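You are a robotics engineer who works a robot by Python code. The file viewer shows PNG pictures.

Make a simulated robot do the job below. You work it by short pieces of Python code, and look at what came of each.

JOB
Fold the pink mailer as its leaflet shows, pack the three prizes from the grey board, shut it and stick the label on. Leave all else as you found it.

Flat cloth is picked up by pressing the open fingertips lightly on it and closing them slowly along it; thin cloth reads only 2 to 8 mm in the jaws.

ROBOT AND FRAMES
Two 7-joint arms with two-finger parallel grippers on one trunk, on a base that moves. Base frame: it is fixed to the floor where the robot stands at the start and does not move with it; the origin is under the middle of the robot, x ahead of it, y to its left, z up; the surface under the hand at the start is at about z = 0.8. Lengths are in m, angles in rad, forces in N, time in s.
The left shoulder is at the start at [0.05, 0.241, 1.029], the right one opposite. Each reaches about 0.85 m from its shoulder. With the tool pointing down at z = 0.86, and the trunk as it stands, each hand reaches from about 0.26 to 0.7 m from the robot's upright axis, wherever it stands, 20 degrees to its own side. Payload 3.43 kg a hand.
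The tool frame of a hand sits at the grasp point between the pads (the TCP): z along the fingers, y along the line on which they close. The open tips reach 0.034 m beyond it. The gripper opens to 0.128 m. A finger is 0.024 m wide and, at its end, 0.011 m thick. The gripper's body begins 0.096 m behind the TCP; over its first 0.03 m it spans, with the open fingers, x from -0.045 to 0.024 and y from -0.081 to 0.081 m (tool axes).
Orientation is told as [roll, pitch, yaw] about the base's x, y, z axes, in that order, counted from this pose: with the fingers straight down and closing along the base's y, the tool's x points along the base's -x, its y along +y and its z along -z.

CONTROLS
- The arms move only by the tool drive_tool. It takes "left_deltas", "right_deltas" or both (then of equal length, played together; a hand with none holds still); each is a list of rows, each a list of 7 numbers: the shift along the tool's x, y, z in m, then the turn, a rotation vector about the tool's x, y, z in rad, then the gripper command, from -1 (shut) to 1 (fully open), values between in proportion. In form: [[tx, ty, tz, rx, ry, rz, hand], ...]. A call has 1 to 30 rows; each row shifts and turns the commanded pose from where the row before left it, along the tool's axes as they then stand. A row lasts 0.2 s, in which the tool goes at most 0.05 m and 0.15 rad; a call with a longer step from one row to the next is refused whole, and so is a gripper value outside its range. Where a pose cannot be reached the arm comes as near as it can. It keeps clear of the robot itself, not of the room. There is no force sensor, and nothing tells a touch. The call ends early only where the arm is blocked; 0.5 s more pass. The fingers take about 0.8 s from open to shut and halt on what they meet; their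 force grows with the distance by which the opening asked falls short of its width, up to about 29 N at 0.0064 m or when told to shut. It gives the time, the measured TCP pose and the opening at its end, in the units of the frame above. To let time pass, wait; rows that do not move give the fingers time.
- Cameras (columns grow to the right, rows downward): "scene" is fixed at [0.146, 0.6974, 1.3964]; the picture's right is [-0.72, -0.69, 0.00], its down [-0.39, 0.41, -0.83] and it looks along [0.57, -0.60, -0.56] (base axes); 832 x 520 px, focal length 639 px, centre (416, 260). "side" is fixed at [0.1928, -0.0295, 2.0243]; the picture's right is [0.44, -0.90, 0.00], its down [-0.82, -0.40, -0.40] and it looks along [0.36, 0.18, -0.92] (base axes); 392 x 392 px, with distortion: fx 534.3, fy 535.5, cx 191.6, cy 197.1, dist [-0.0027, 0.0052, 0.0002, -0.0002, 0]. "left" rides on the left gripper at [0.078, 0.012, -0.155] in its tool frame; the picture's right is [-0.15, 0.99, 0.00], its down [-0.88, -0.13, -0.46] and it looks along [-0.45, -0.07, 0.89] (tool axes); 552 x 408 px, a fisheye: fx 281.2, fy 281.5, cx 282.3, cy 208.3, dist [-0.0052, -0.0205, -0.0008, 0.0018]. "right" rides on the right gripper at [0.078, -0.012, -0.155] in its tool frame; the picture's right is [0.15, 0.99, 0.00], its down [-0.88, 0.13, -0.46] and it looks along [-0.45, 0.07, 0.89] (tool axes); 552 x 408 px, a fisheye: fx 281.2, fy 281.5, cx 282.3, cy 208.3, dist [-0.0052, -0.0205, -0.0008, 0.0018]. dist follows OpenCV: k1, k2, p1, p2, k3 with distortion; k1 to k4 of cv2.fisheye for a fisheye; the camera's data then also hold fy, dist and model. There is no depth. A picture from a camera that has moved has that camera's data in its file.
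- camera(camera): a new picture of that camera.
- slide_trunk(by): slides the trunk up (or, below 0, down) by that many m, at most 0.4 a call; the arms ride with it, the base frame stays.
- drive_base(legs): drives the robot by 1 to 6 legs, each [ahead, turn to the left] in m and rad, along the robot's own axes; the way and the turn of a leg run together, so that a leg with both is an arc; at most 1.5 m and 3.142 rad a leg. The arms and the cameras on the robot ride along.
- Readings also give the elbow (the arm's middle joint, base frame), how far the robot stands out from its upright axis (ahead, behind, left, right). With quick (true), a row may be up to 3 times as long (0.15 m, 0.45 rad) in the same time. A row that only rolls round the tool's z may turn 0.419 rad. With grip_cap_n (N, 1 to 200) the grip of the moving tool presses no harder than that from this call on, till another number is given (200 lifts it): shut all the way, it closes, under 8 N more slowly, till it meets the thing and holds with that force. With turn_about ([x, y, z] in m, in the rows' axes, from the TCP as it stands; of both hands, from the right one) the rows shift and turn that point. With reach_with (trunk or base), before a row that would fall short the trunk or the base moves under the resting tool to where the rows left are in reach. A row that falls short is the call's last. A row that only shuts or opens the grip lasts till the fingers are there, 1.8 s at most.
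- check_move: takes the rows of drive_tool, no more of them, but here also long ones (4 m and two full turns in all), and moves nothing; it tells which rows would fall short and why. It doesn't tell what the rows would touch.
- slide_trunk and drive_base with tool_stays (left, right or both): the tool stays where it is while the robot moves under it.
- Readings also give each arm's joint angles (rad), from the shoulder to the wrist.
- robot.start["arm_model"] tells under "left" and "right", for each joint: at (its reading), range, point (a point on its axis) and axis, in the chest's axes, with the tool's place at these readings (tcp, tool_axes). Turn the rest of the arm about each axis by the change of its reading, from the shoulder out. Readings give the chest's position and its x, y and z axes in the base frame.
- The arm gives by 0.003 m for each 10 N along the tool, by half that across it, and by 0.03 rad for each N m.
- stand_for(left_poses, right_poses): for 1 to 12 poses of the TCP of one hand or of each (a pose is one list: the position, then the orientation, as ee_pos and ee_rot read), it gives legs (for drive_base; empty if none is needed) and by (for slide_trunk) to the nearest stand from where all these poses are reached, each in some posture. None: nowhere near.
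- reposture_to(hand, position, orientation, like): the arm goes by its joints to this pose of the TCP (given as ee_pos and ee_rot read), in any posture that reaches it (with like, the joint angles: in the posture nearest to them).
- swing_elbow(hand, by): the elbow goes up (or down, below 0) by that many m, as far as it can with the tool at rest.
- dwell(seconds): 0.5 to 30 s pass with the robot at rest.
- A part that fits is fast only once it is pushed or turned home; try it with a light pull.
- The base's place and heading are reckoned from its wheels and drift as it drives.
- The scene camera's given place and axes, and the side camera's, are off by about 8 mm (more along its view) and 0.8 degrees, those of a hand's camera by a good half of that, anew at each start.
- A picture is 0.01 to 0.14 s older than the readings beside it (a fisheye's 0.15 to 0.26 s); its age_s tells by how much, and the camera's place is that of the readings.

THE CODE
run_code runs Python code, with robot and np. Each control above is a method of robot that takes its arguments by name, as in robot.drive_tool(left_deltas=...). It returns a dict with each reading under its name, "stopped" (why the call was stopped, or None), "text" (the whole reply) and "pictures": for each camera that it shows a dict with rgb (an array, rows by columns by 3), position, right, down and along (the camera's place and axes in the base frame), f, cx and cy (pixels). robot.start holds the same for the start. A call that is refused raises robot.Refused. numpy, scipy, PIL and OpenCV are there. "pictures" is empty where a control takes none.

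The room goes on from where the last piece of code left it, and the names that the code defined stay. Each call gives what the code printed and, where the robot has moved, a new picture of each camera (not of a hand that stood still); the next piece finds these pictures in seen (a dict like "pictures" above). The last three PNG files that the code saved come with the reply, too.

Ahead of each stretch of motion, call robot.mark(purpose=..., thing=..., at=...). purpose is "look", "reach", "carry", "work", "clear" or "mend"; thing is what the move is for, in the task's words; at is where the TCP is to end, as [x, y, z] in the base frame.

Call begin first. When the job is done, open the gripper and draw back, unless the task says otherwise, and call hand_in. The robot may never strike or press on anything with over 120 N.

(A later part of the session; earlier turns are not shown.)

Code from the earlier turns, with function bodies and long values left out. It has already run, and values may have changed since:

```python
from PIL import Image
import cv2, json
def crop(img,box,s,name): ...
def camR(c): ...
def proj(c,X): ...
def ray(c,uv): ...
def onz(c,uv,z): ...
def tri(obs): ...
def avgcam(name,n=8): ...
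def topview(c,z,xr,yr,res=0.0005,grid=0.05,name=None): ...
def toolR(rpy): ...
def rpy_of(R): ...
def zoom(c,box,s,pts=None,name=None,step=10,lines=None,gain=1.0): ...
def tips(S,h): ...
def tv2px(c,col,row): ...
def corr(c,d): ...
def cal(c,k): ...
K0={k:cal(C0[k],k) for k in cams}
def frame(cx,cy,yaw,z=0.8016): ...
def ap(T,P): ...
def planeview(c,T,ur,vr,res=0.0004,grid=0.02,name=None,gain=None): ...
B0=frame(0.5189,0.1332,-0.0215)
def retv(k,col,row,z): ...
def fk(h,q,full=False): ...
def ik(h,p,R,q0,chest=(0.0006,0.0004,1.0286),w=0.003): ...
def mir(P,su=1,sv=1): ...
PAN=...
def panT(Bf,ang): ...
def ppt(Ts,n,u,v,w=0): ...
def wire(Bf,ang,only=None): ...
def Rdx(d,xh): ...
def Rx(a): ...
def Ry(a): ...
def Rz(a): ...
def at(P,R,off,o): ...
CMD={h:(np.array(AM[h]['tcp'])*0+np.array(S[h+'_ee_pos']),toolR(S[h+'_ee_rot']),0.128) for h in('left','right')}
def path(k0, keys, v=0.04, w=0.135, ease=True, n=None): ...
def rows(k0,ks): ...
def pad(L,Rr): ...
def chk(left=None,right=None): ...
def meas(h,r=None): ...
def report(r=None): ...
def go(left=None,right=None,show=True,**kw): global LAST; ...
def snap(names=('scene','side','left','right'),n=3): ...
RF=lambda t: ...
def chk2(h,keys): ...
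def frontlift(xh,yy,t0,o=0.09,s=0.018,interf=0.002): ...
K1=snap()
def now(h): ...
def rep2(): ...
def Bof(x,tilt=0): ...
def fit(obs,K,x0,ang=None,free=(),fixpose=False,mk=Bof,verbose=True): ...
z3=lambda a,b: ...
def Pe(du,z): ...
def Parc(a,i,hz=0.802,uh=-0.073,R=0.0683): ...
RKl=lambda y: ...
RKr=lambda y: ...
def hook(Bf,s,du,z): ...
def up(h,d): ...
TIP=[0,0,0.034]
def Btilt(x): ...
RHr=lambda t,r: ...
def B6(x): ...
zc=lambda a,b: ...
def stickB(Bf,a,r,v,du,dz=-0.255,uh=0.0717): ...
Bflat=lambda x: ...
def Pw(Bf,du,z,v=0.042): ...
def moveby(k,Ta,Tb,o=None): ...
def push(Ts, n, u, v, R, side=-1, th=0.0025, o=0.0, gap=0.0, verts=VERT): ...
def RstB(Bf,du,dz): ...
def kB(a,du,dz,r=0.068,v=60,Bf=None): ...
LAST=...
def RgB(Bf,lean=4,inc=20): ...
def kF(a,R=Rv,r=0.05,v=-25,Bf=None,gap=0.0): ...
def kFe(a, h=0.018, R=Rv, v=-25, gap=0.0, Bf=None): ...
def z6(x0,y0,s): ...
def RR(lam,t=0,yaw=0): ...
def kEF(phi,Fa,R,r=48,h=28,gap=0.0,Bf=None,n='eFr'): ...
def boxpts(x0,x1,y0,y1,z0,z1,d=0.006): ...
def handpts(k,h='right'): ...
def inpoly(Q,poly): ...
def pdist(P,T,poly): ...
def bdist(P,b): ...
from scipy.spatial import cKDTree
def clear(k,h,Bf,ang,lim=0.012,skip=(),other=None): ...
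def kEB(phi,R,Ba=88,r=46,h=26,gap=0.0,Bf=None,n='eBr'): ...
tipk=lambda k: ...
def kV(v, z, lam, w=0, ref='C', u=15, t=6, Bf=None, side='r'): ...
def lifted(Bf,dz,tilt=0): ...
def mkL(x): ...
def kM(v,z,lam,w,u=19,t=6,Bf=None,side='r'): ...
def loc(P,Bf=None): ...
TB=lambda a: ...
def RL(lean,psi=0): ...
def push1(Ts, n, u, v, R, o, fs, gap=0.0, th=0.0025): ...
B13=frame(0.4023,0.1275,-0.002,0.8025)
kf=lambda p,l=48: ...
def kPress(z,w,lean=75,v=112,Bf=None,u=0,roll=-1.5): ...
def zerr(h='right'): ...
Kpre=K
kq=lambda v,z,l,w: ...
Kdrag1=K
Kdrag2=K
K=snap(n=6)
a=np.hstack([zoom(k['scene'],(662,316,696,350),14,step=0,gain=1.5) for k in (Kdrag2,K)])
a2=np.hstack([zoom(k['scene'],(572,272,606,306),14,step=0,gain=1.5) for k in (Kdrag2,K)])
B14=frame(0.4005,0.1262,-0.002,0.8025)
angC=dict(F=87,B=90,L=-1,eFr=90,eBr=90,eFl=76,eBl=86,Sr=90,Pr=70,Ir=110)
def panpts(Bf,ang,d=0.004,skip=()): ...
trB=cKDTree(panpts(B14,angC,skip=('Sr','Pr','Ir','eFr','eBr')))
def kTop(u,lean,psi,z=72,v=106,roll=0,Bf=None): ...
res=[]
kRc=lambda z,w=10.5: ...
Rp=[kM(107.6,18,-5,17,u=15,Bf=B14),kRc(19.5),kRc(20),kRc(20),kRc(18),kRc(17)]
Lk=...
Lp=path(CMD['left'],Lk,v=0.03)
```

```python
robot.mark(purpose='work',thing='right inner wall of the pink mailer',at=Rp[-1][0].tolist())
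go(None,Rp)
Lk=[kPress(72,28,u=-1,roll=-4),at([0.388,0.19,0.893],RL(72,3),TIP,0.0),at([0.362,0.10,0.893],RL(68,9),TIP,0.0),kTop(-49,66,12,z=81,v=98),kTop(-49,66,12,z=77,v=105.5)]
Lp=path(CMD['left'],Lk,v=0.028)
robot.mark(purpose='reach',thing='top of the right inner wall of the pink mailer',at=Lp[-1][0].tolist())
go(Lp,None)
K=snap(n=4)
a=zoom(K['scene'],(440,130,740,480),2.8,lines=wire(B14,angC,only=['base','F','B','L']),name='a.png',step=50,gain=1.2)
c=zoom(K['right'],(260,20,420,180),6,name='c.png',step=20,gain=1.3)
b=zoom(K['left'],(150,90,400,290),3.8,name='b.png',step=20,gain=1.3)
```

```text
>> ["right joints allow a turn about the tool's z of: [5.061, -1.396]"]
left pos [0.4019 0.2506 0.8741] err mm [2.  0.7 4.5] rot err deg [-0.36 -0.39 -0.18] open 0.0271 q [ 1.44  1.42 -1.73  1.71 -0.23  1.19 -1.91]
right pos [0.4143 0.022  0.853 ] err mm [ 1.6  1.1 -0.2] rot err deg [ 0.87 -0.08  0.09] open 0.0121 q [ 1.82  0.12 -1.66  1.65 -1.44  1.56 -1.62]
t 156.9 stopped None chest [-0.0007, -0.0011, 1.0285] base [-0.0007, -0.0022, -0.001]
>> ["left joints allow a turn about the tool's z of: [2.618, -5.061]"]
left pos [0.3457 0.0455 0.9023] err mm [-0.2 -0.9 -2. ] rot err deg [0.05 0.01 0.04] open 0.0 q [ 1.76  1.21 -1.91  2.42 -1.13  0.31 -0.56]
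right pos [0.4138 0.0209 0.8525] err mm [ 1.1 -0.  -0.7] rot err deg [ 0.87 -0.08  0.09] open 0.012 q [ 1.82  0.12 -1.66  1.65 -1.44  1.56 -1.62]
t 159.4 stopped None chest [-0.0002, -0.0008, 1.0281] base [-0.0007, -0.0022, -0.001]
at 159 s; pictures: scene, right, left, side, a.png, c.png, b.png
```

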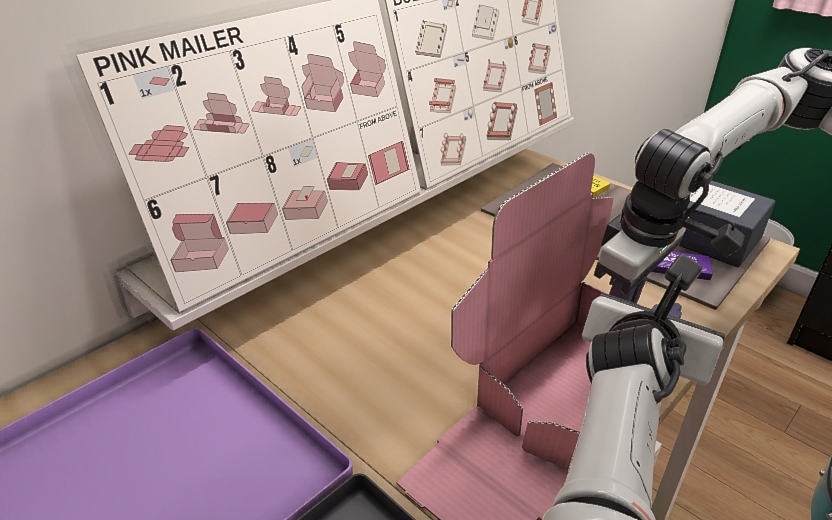

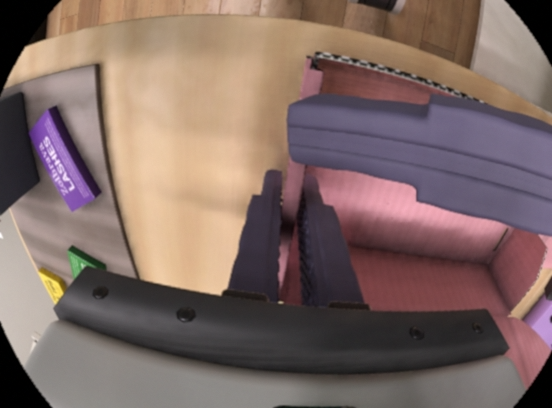

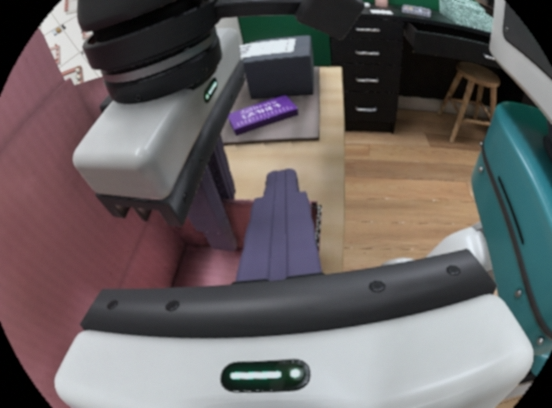

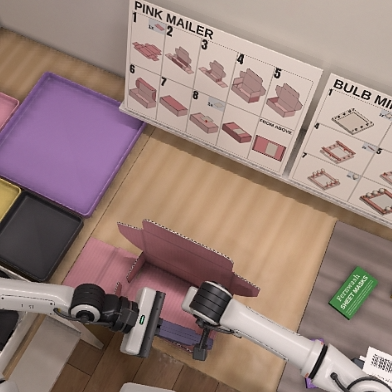

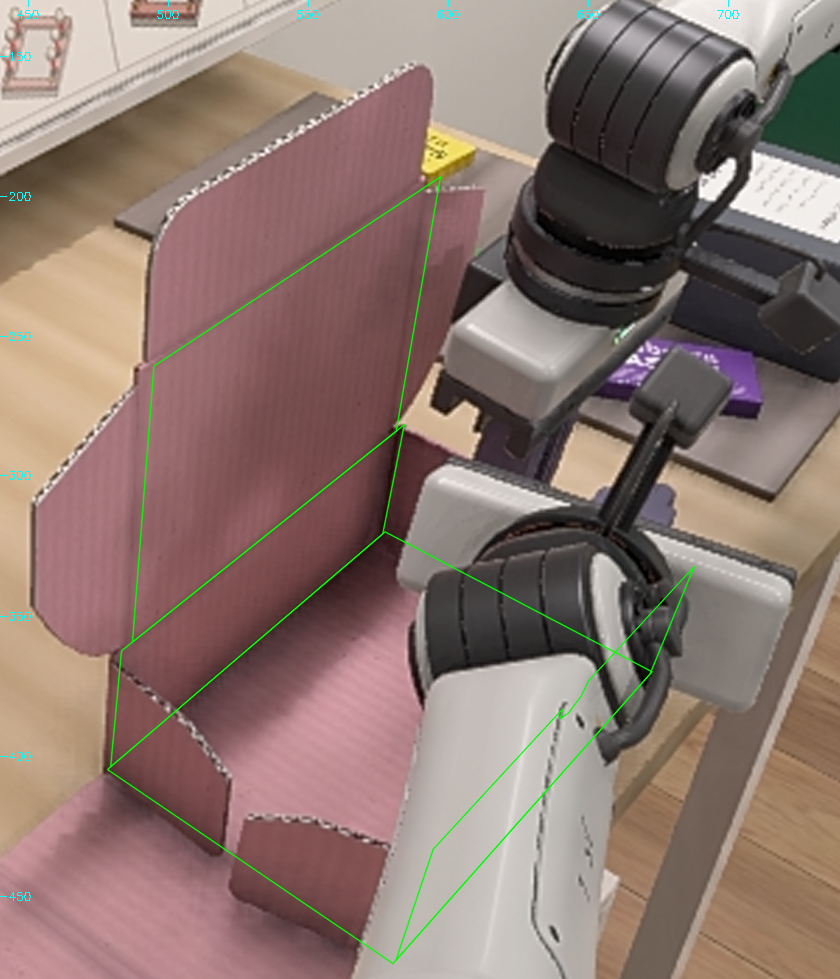

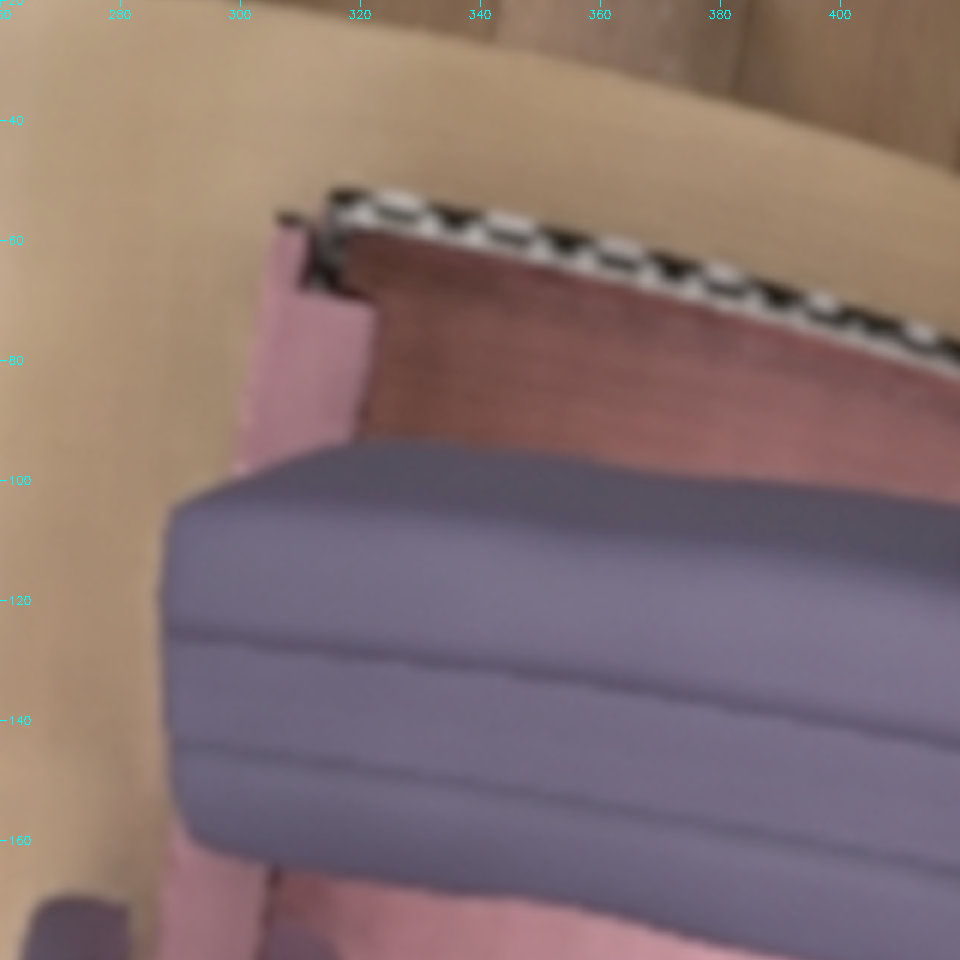

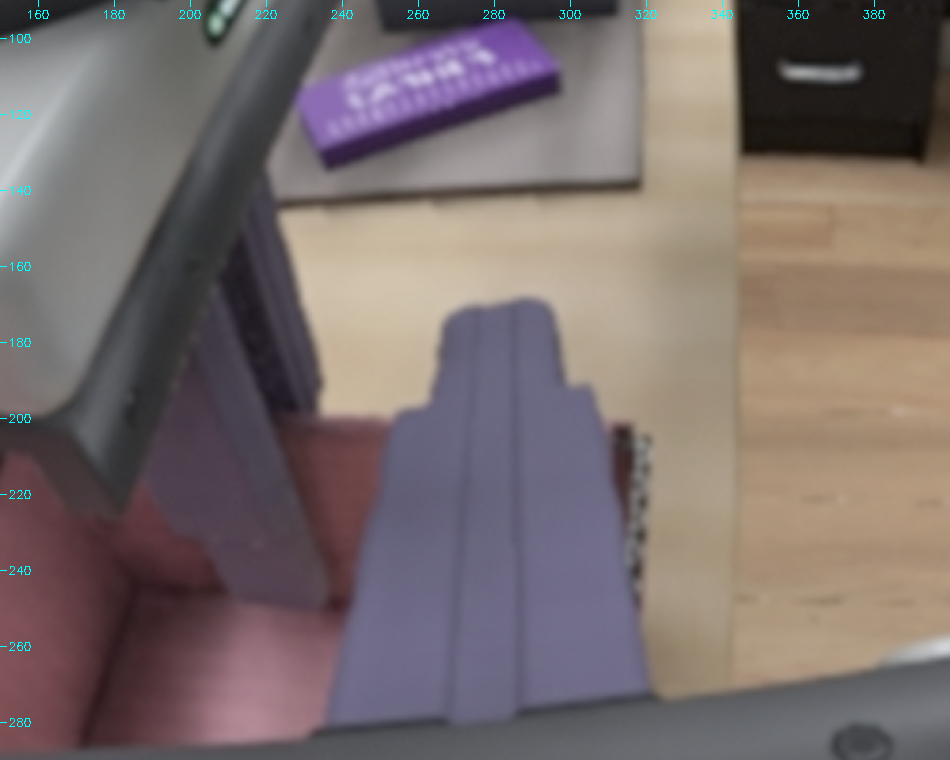

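```python
Kb=K
robot.mark(purpose='work',thing='top of the right inner wall of the pink mailer',at=kTop(-49,66,12,z=69,v=108)[0].tolist())
go([kTop(-49,66,12,z=z,v=108) for z in (75,72,69,66,64,63.5)],None)
K=snap(n=4)
p,R,o=meas('left'); print(loc(p+R@np.array([-0.012,0,0.034]),B14))
a=np.hstack([zoom(k['scene'],(568,268,608,308),12,step=0,gain=1.5) for k in (Kb,K)]); a2=np.hstack([zoom(k['right'],(290,45,340,110),9.6,step=0,gain=1.5) for k in (Kb,K)])
Image.fromarray(np.vstack([a,a2])).save('a.png')
b=np.hstack([zoom(k['left'],(165,180,255,270),5.3,step=0,gain=1.6) for k in (Kb,K)]); Image.fromarray(b).save('b.png')
```

```text
>> ["left joints allow a turn about the tool's z of: [2.443, -5.236]"]
left pos [0.3462 0.0436 0.8975] err mm [ 0.3 -0.3  6.7] rot err deg [-0.81 -0.63  0.12] open 0.0 q [ 1.72  1.21 -1.91  2.41 -1.13  0.28 -0.6 ]
right pos [0.4151 0.0207 0.8504] err mm [ 2.4 -0.2 -2.8] rot err deg [ 0.87 -0.08  0.09] open 0.0122 q [ 1.82  0.12 -1.66  1.65 -1.44  1.56 -1.62]
t 160.7 stopped None chest [-0.0007, -0.0008, 1.0283] base [-0.0007, -0.0022, -0.001]
[ -48.4 -108.7   70.6]
at 161 s; pictures: scene, left, side, a.png, b.png
```

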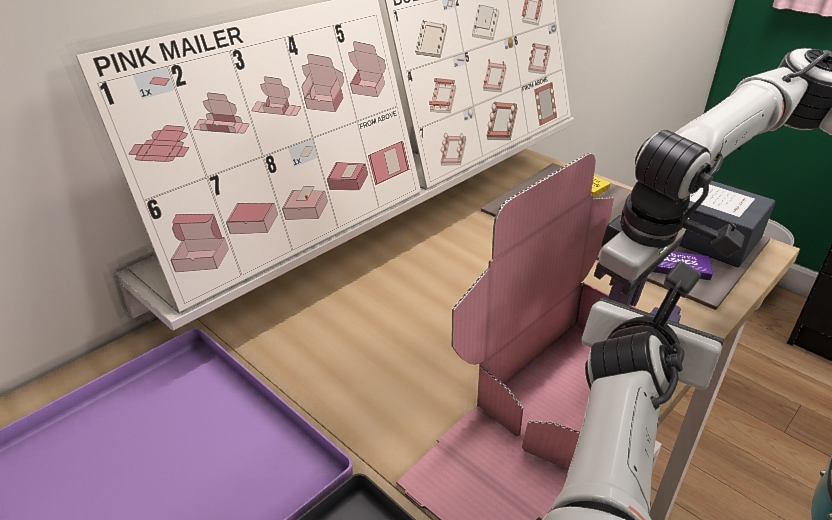

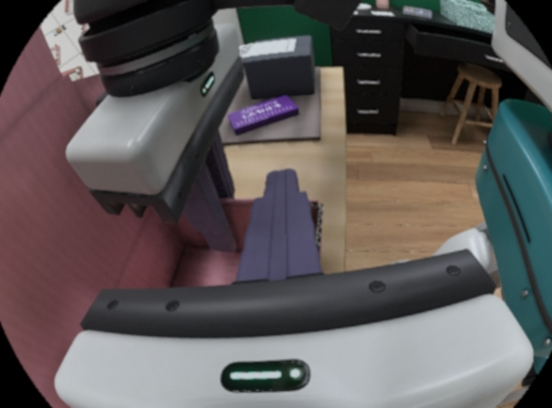

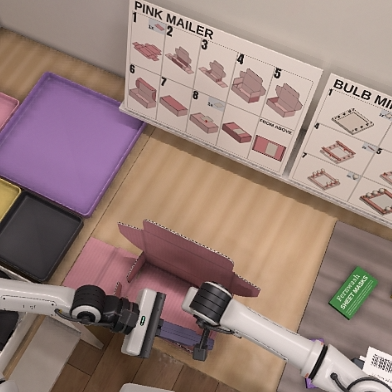

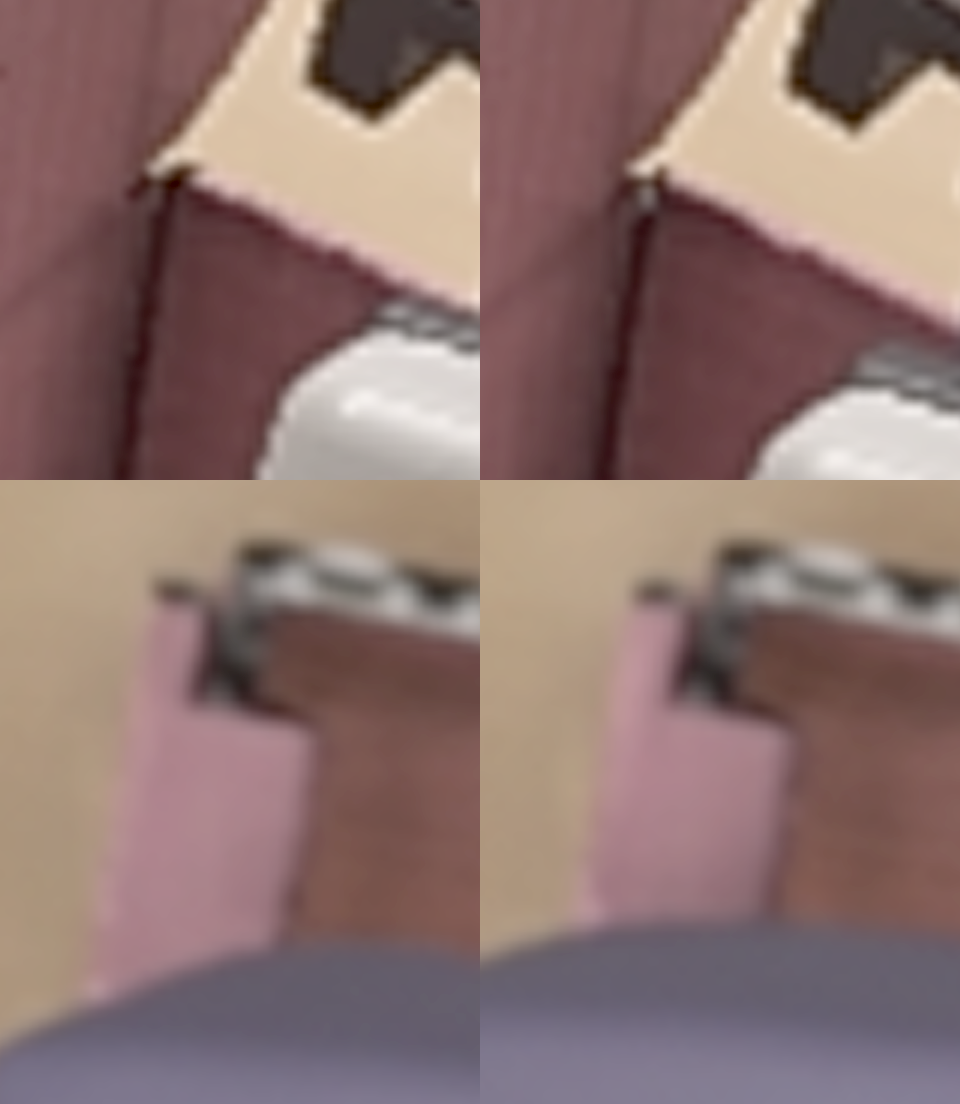

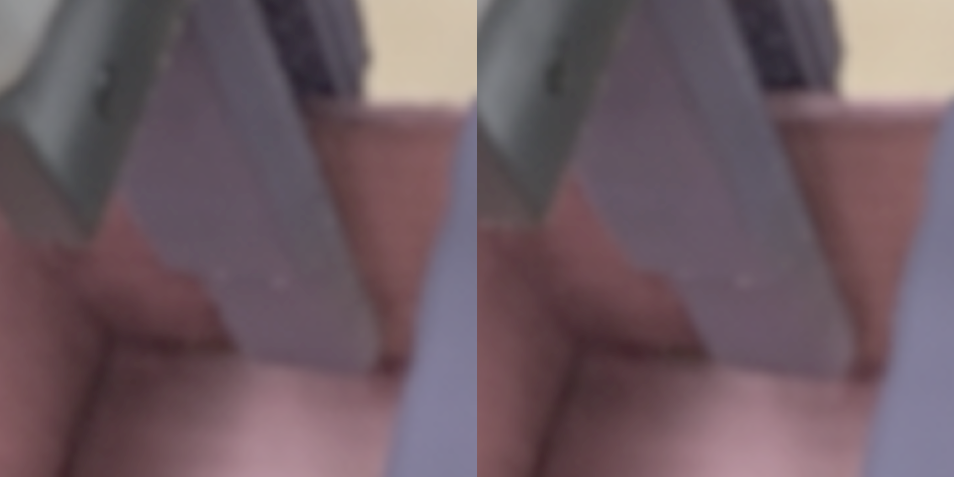

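```python
Kp=K
robot.mark(purpose='work',thing='right inner wall of the pink mailer',at=kRc(17)[0].tolist())
go([kTop(-49,66,12,z=62.5,v=108)]*3,[kRc(17,3)]*3)
Kq=snap(('scene',),n=4)
p,R,o=meas('left'); print(loc(p+R@np.array([-0.012,0,0.034]),B14))
go([kTop(-49,66,12,z=z,v=108) for z in (64,66,68,72,78,80)],[kM(107.5,19,-4,24,u=16,Bf=B14)]*6)
K=snap(n=4)
a=np.hstack([zoom(k['scene'],(568,268,608,308),8,step=0,gain=1.5) for k in (Kb,Kq,K)]); a2=np.hstack([zoom(k['scene'],(555,305,595,345),8,step=0,gain=1.8) for k in (Kb,Kq,K)])
Image.fromarray(np.vstack([a,a2])).save('a.png')
c=zoom(K['right'],(240,20,400,300),3.4,name='c.png',step=20,gain=1.4)
b=zoom(K['left'],(150,170,260,290),8,name='b.png',step=20,gain=1.6)
```

```text
>> ["left joints allow a turn about the tool's z of: [2.443, -5.236]", "right joints allow a turn about the tool's z of: [5.061, -1.396]"]
left pos [0.3462 0.0434 0.8972] err mm [ 0.3 -0.5  7.4] rot err deg [-0.9  -0.76  0.21] open 0.0 q [ 1.72  1.21 -1.91  2.41 -1.13  0.27 -0.6 ]
right pos [0.4151 0.0205 0.8506] err mm [ 2.4 -0.4 -2.6] rot err deg [ 1.9  -0.08  0.26] open 0.0105 q [ 1.82  0.14 -1.66  1.66 -1.44  1.55 -1.63]
t 161.9 stopped None chest [-0.0007, -0.001, 1.0281] base [-0.0007, -0.0022, -0.001]
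[ -48.3 -108.9   70.4]
>> ["left joints allow a turn about the tool's z of: [2.618, -5.061]", "right joints allow a turn about the tool's z of: [5.061, -1.396]"]
left pos [0.3471 0.0431 0.9066] err mm [ 1.2 -0.8 -0.7] rot err deg [0.1  0.05 0.16] open 0.0 q [ 1.77  1.21 -1.9   2.42 -1.14  0.31 -0.54]
right pos [0.4142 0.0219 0.8541] err mm [ 1.5  0.9 -1.1] rot err deg [ 0.1  -0.02  0.18] open 0.0393 q [ 1.82  0.12 -1.66  1.65 -1.44  1.56 -1.63]
t 164.2 stopped None chest [-0.0001, -0.0007, 1.0281] base [-0.0007, -0.0022, -0.001]
at 164 s; pictures: scene, right, left, side, a.png, c.png, b.png
```

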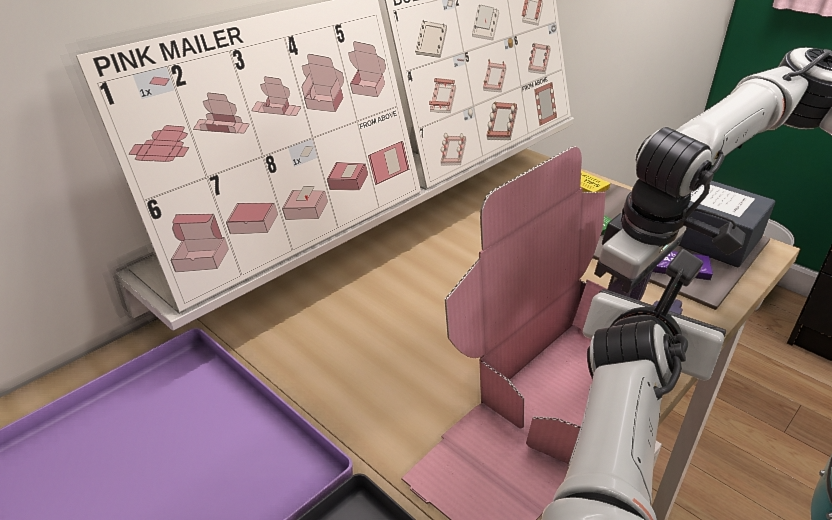

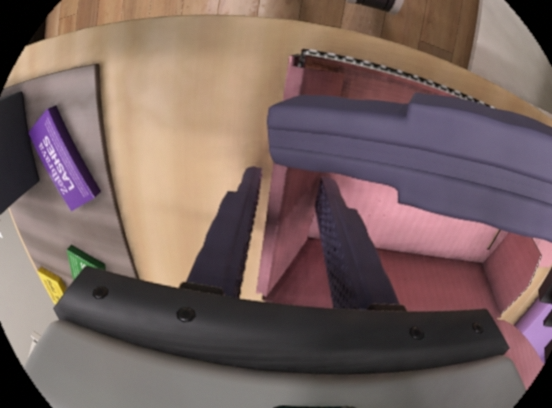

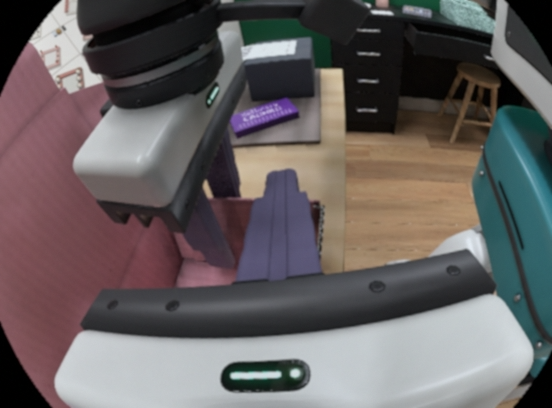

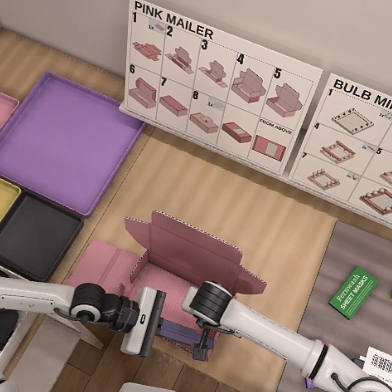

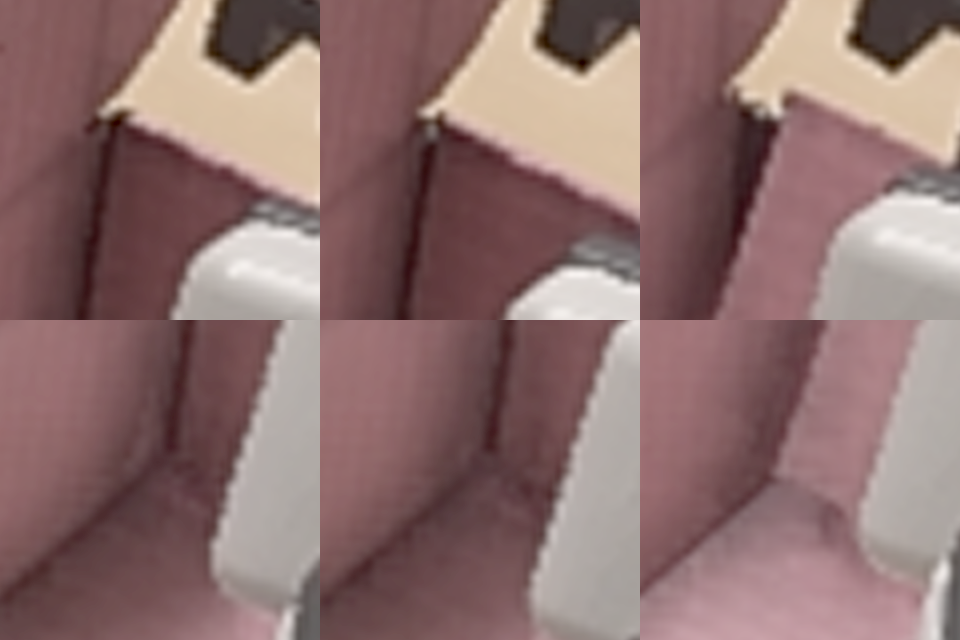

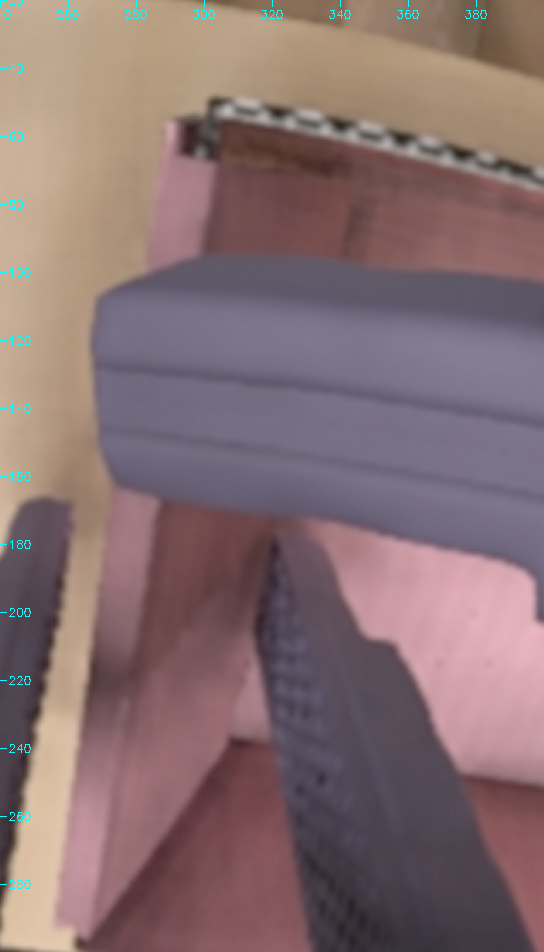

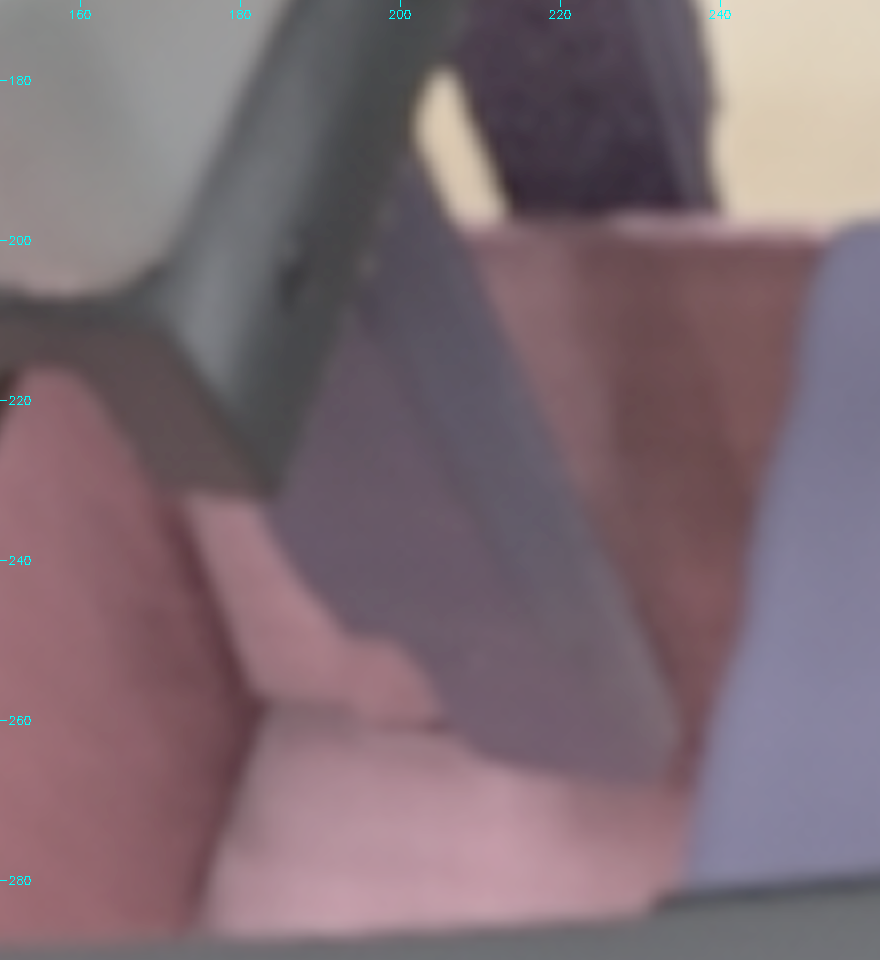

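```python
print(CMD['right'][2], LAST['right_opening'])
r=robot.camera(camera='right'); print([ (k,v) for k,v in r.items() if k not in('pictures','text')][:8])
def slotl(Bf,s=-1): 
    T=panT(Bf,{}); return [[ppt(T,'base',q*u,s*v) for u,v in [(22,104),(52,104),(52,108.5),(22,108.5),(22,104)]] for q in(1,-1)]
ims=[zoom(k['right'],(285,60,345,190),4.0,step=0,gain=1.8) for k in (Kpre,Kdrag1,Kdrag2)]
ims.append(zoom(Kdrag1['right'],(285,60,345,190),4.0,step=0,gain=1.8,lines=slotl(B14)))
Image.fromarray(cv2.resize(np.hstack(ims),None,fx=1.1,fy=1.1)).save('a.png')
for k in (Kpre,Kdrag1,Kdrag2): print(loc(k['right']['position'],B14))
# the flat left flap seen from the scene and side cameras now
b=zoom(K['scene'],(390,390,570,520),5.5,name='b.png',step=10,gain=1.2)
c=zoom(K['side'],(55,230,160,320),9,name='c.png',step=10,gain=1.2)
```

```text
0.024 0.0393
[('stopped', None), ('taken', '')]
[ -74.3 -120.9  195.8]
[ -78.9 -102.4  189.1]
[ -77.  -104.8  186.9]
at 164 s; pictures: a.png, b.png, c.png
```

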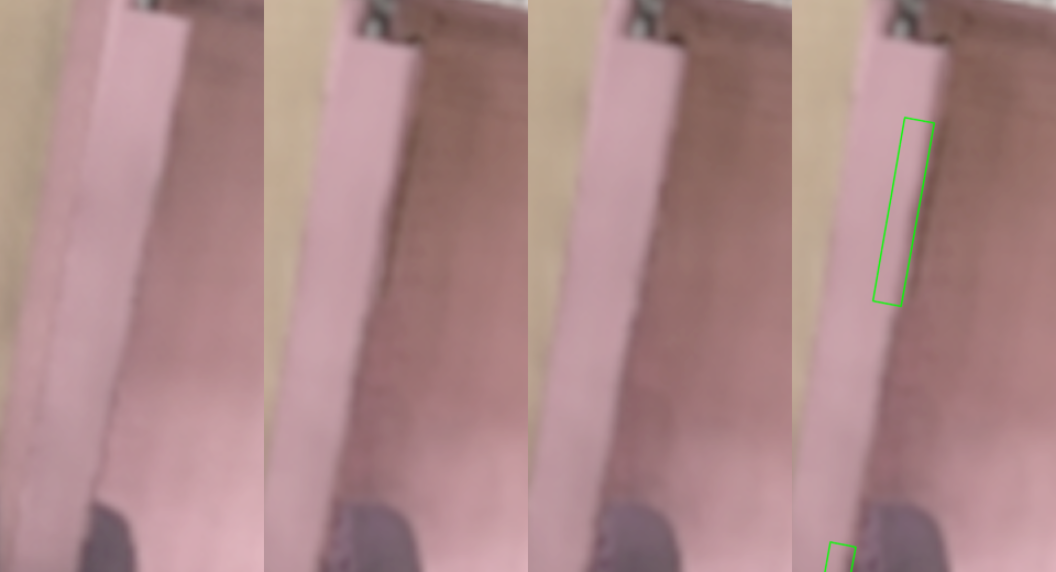

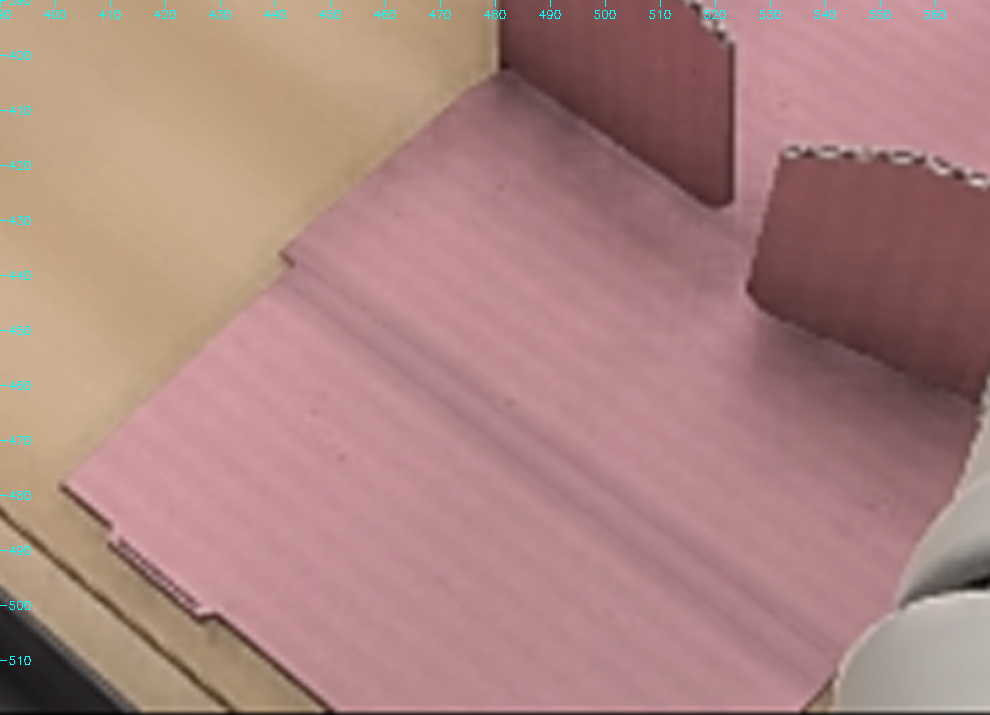

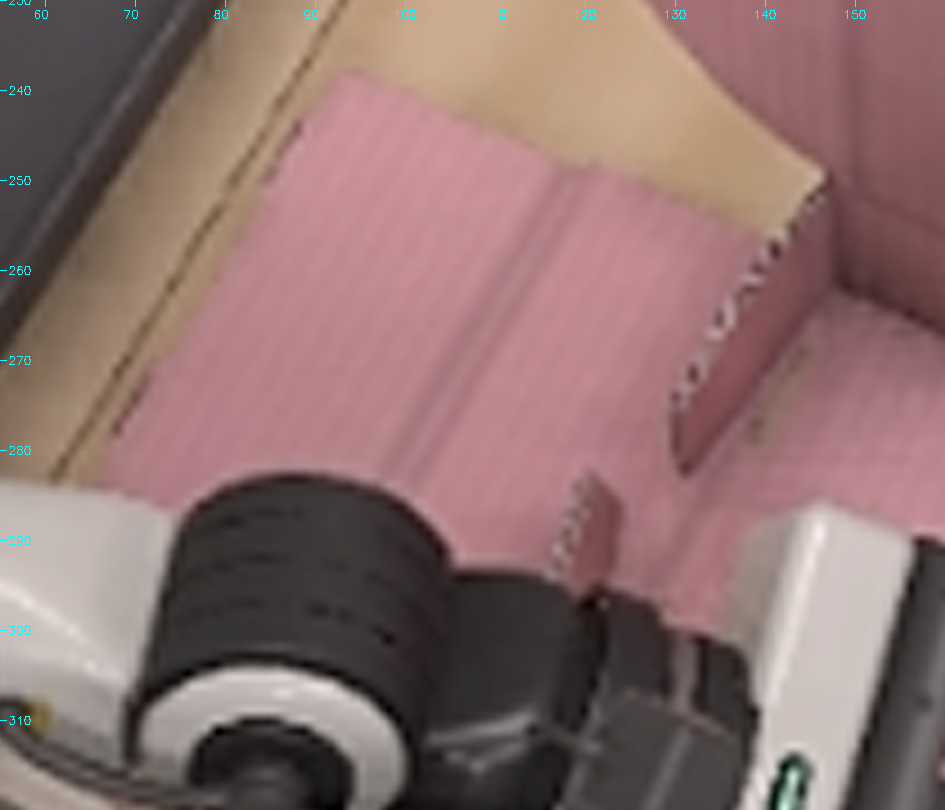

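```python
def prof(c,Bf,u0,u1,v0,v1,z=0.0005,dv=0.25,ch=None):
    vs=np.arange(v0,v1,dv); us=np.linspace(u0,u1,60)
    P=ap(Bf,np.array([[u/1000,v/1000,z] for v in vs for u in us])); q=proj(c,P).astype(np.float32)
    im=cv2.remap(c['rgb'].astype(np.float32),q[:,0].reshape(len(vs),-1),q[:,1].reshape(len(vs),-1),cv2.INTER_CUBIC)
    return vs,im.mean(1)
def plotp(curves,name,W=1000,H=260):
    ims=[]
    for title,vs,y in curves:
        im=np.full((H,W,3),255,np.uint8); lo,hi=np.percentile(y,0),np.percentile(y,100)
        X=((vs-vs[0])/(vs[-1]-vs[0])*(W-1)).astype(int); Y=(H-20-(y-lo)/(hi-lo)*(H-40)).astype(int)
        for v in range(int(np.ceil(vs[0])),int(vs[-1])+1):
            x=int((v-vs[0])/(vs[-1]-vs[0])*(W-1)); cv2.line(im,(x,0),(x,H),(200,200,255) if v%5==0 else (238,238,238),1)
            if v%5==0: cv2.putText(im,str(v),(x-12,H-4),0,0.4,(0,0,0),1)
        cv2.polylines(im,[np.c_[X,Y].astype(np.int32)],False,(200,0,0),1); cv2.putText(im,title,(5,14),0,0.5,(0,0,0),1); ims.append(im)
    Image.fromarray(np.vstack(ims)).save(name)
# K1: flat blank, scene camera. find its frame
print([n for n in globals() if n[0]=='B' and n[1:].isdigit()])
for n in ['B0','B1','B2','B3']:
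    if n in globals() and isinstance(globals()[n],np.ndarray): print(n,globals()[n][:3,3],np.arctan2(globals()[n][1,0],globals()[n][0,0]))
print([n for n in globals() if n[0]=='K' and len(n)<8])
```

```text
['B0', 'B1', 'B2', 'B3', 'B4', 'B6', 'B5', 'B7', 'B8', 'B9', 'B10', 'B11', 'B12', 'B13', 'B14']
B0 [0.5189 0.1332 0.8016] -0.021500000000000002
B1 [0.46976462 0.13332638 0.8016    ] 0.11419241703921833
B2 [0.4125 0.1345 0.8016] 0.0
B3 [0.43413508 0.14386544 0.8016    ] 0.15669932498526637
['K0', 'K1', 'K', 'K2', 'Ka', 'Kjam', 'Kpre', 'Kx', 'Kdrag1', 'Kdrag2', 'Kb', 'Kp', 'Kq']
at 164 s; pictures: none, as the robot has not moved
```

```python
cur=[]
for cam in ('scene',):
    for (u0,u1) in [(28,46),(-46,-28),(-15,15)]:
        vs,y=prof(K0[cam],B0,u0,u1,90,270); cur.append((f'{cam} u{u0}..{u1}',vs,y[:,0]+y[:,2]))
plotp(cur,'a.png',W=1400,H=240)
b=zoom(K0['scene'],(280,280,520,480),4,name='b.png',step=20,lines=None)
cur=[]
for (u0,u1) in [(28,46),(-46,-28),(-15,15)]:
    vs,y=prof(K1['scene'],B0,u0,u1,-270,-90); cur.append((f'K1 u{u0}..{u1}',vs,y[:,0]+y[:,2]))
plotp(cur,'c.png',W=1400,H=240)
```

```text
at 164 s; pictures: a.png, b.png, c.png
```

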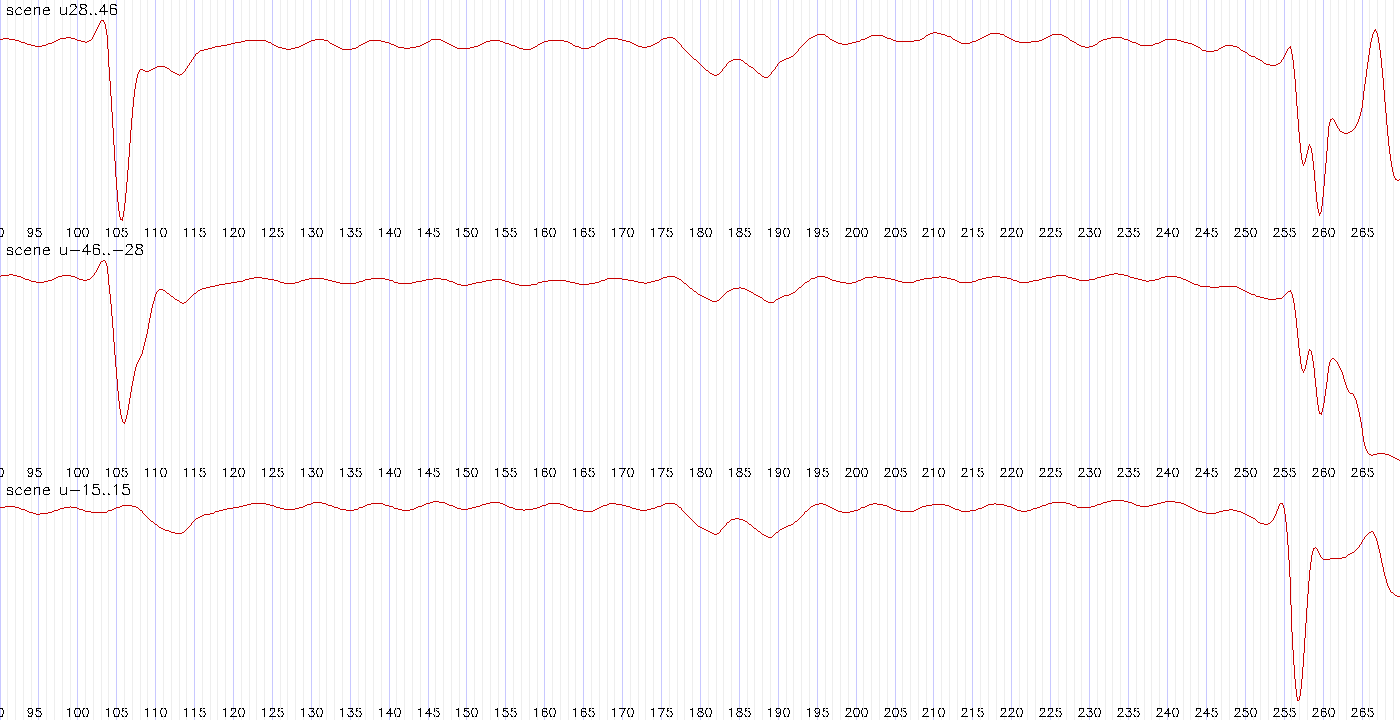

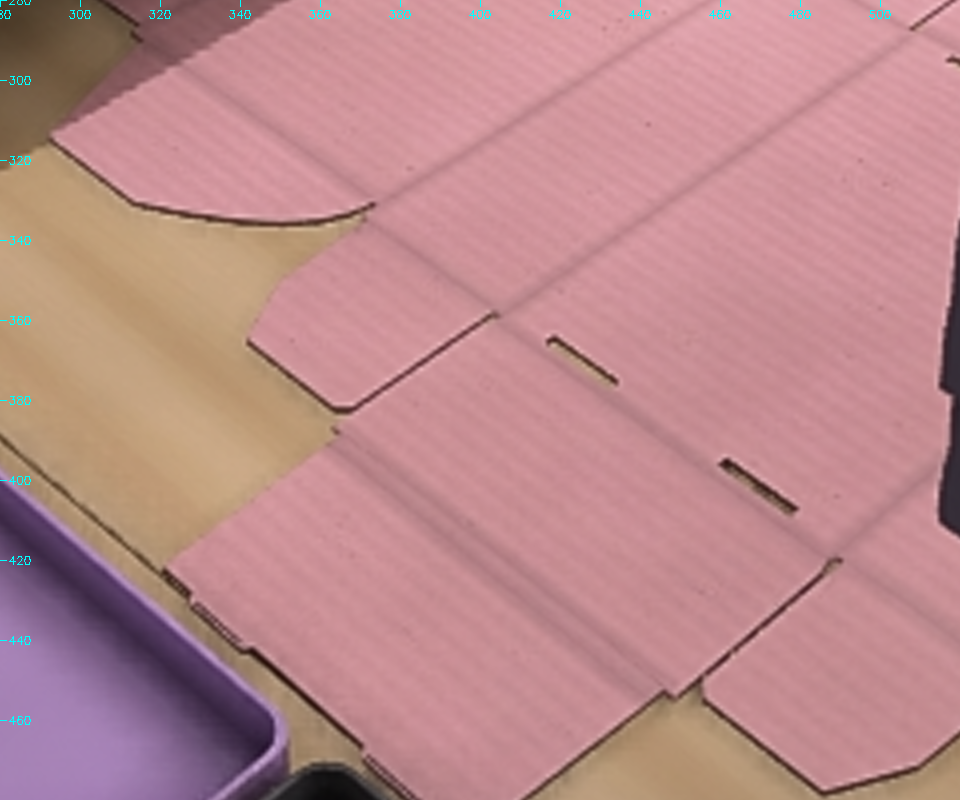

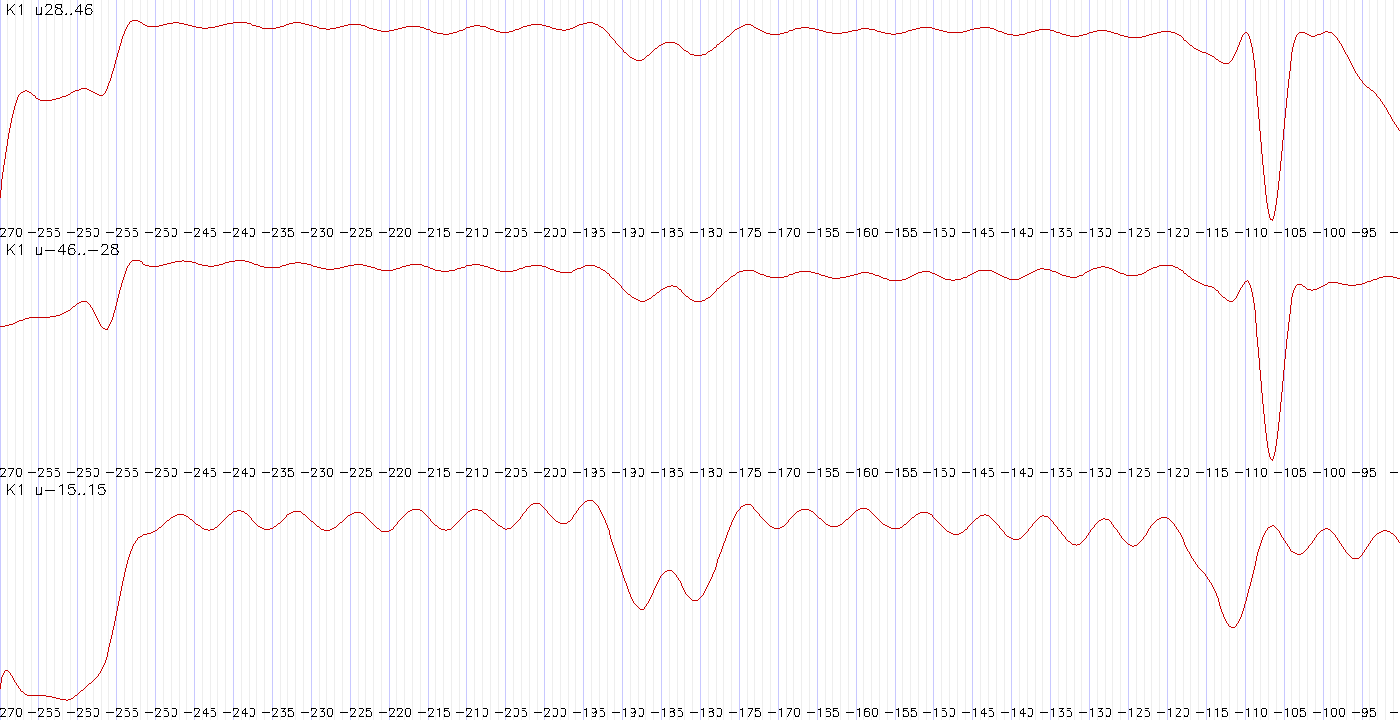

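```python
def flatview(c,Bf,u0,u1,v0,v1,s=8,z=0.0005,grid=5):
    us=np.arange(u1,u0,-1/s); vs=np.arange(v1,v0,-1/s)
    U,V=np.meshgrid(us,vs,indexing='ij'); P=ap(Bf,np.c_[U.ravel()/1000,V.ravel()/1000,np.full(U.size,z)]); q=proj(c,P).astype(np.float32)
    im=cv2.remap(c['rgb'],q[:,0].reshape(U.shape),q[:,1].reshape(U.shape),cv2.INTER_CUBIC)
    for u in range(int(np.ceil(u0/grid)*grid),int(u1),grid):
        y=int((u1-u)*s); cv2.line(im,(0,y),(8,y),(0,255,255),1); cv2.putText(im,str(u),(10,y+4),0,0.35,(0,255,255),1)
        for v in range(int(np.ceil(v0/grid)*grid),int(v1),grid): im[min(y,im.shape[0]-1),min(int((v1-v)*s),im.shape[1]-1)]=(0,255,255)
    for v in range(int(np.ceil(v0/10)*10),int(v1),10):
        x=int((v1-v)*s); cv2.line(im,(x,0),(x,8),(0,255,255),1); cv2.putText(im,str(v),(x-12,20),0,0.35,(0,255,255),1)
    return im
Image.fromarray(flatview(K0['scene'],B0,60,155,90,190,s=9)).save('a.png')
Image.fromarray(flatview(K0['scene'],B0,-150,-60,80,190,s=9)).save('b.png')
Image.fromarray(flatview(K0['scene'],B0,10,75,235,275,s=14)).save('c.png')
```

```text
at 164 s; pictures: a.png, b.png, c.png
```

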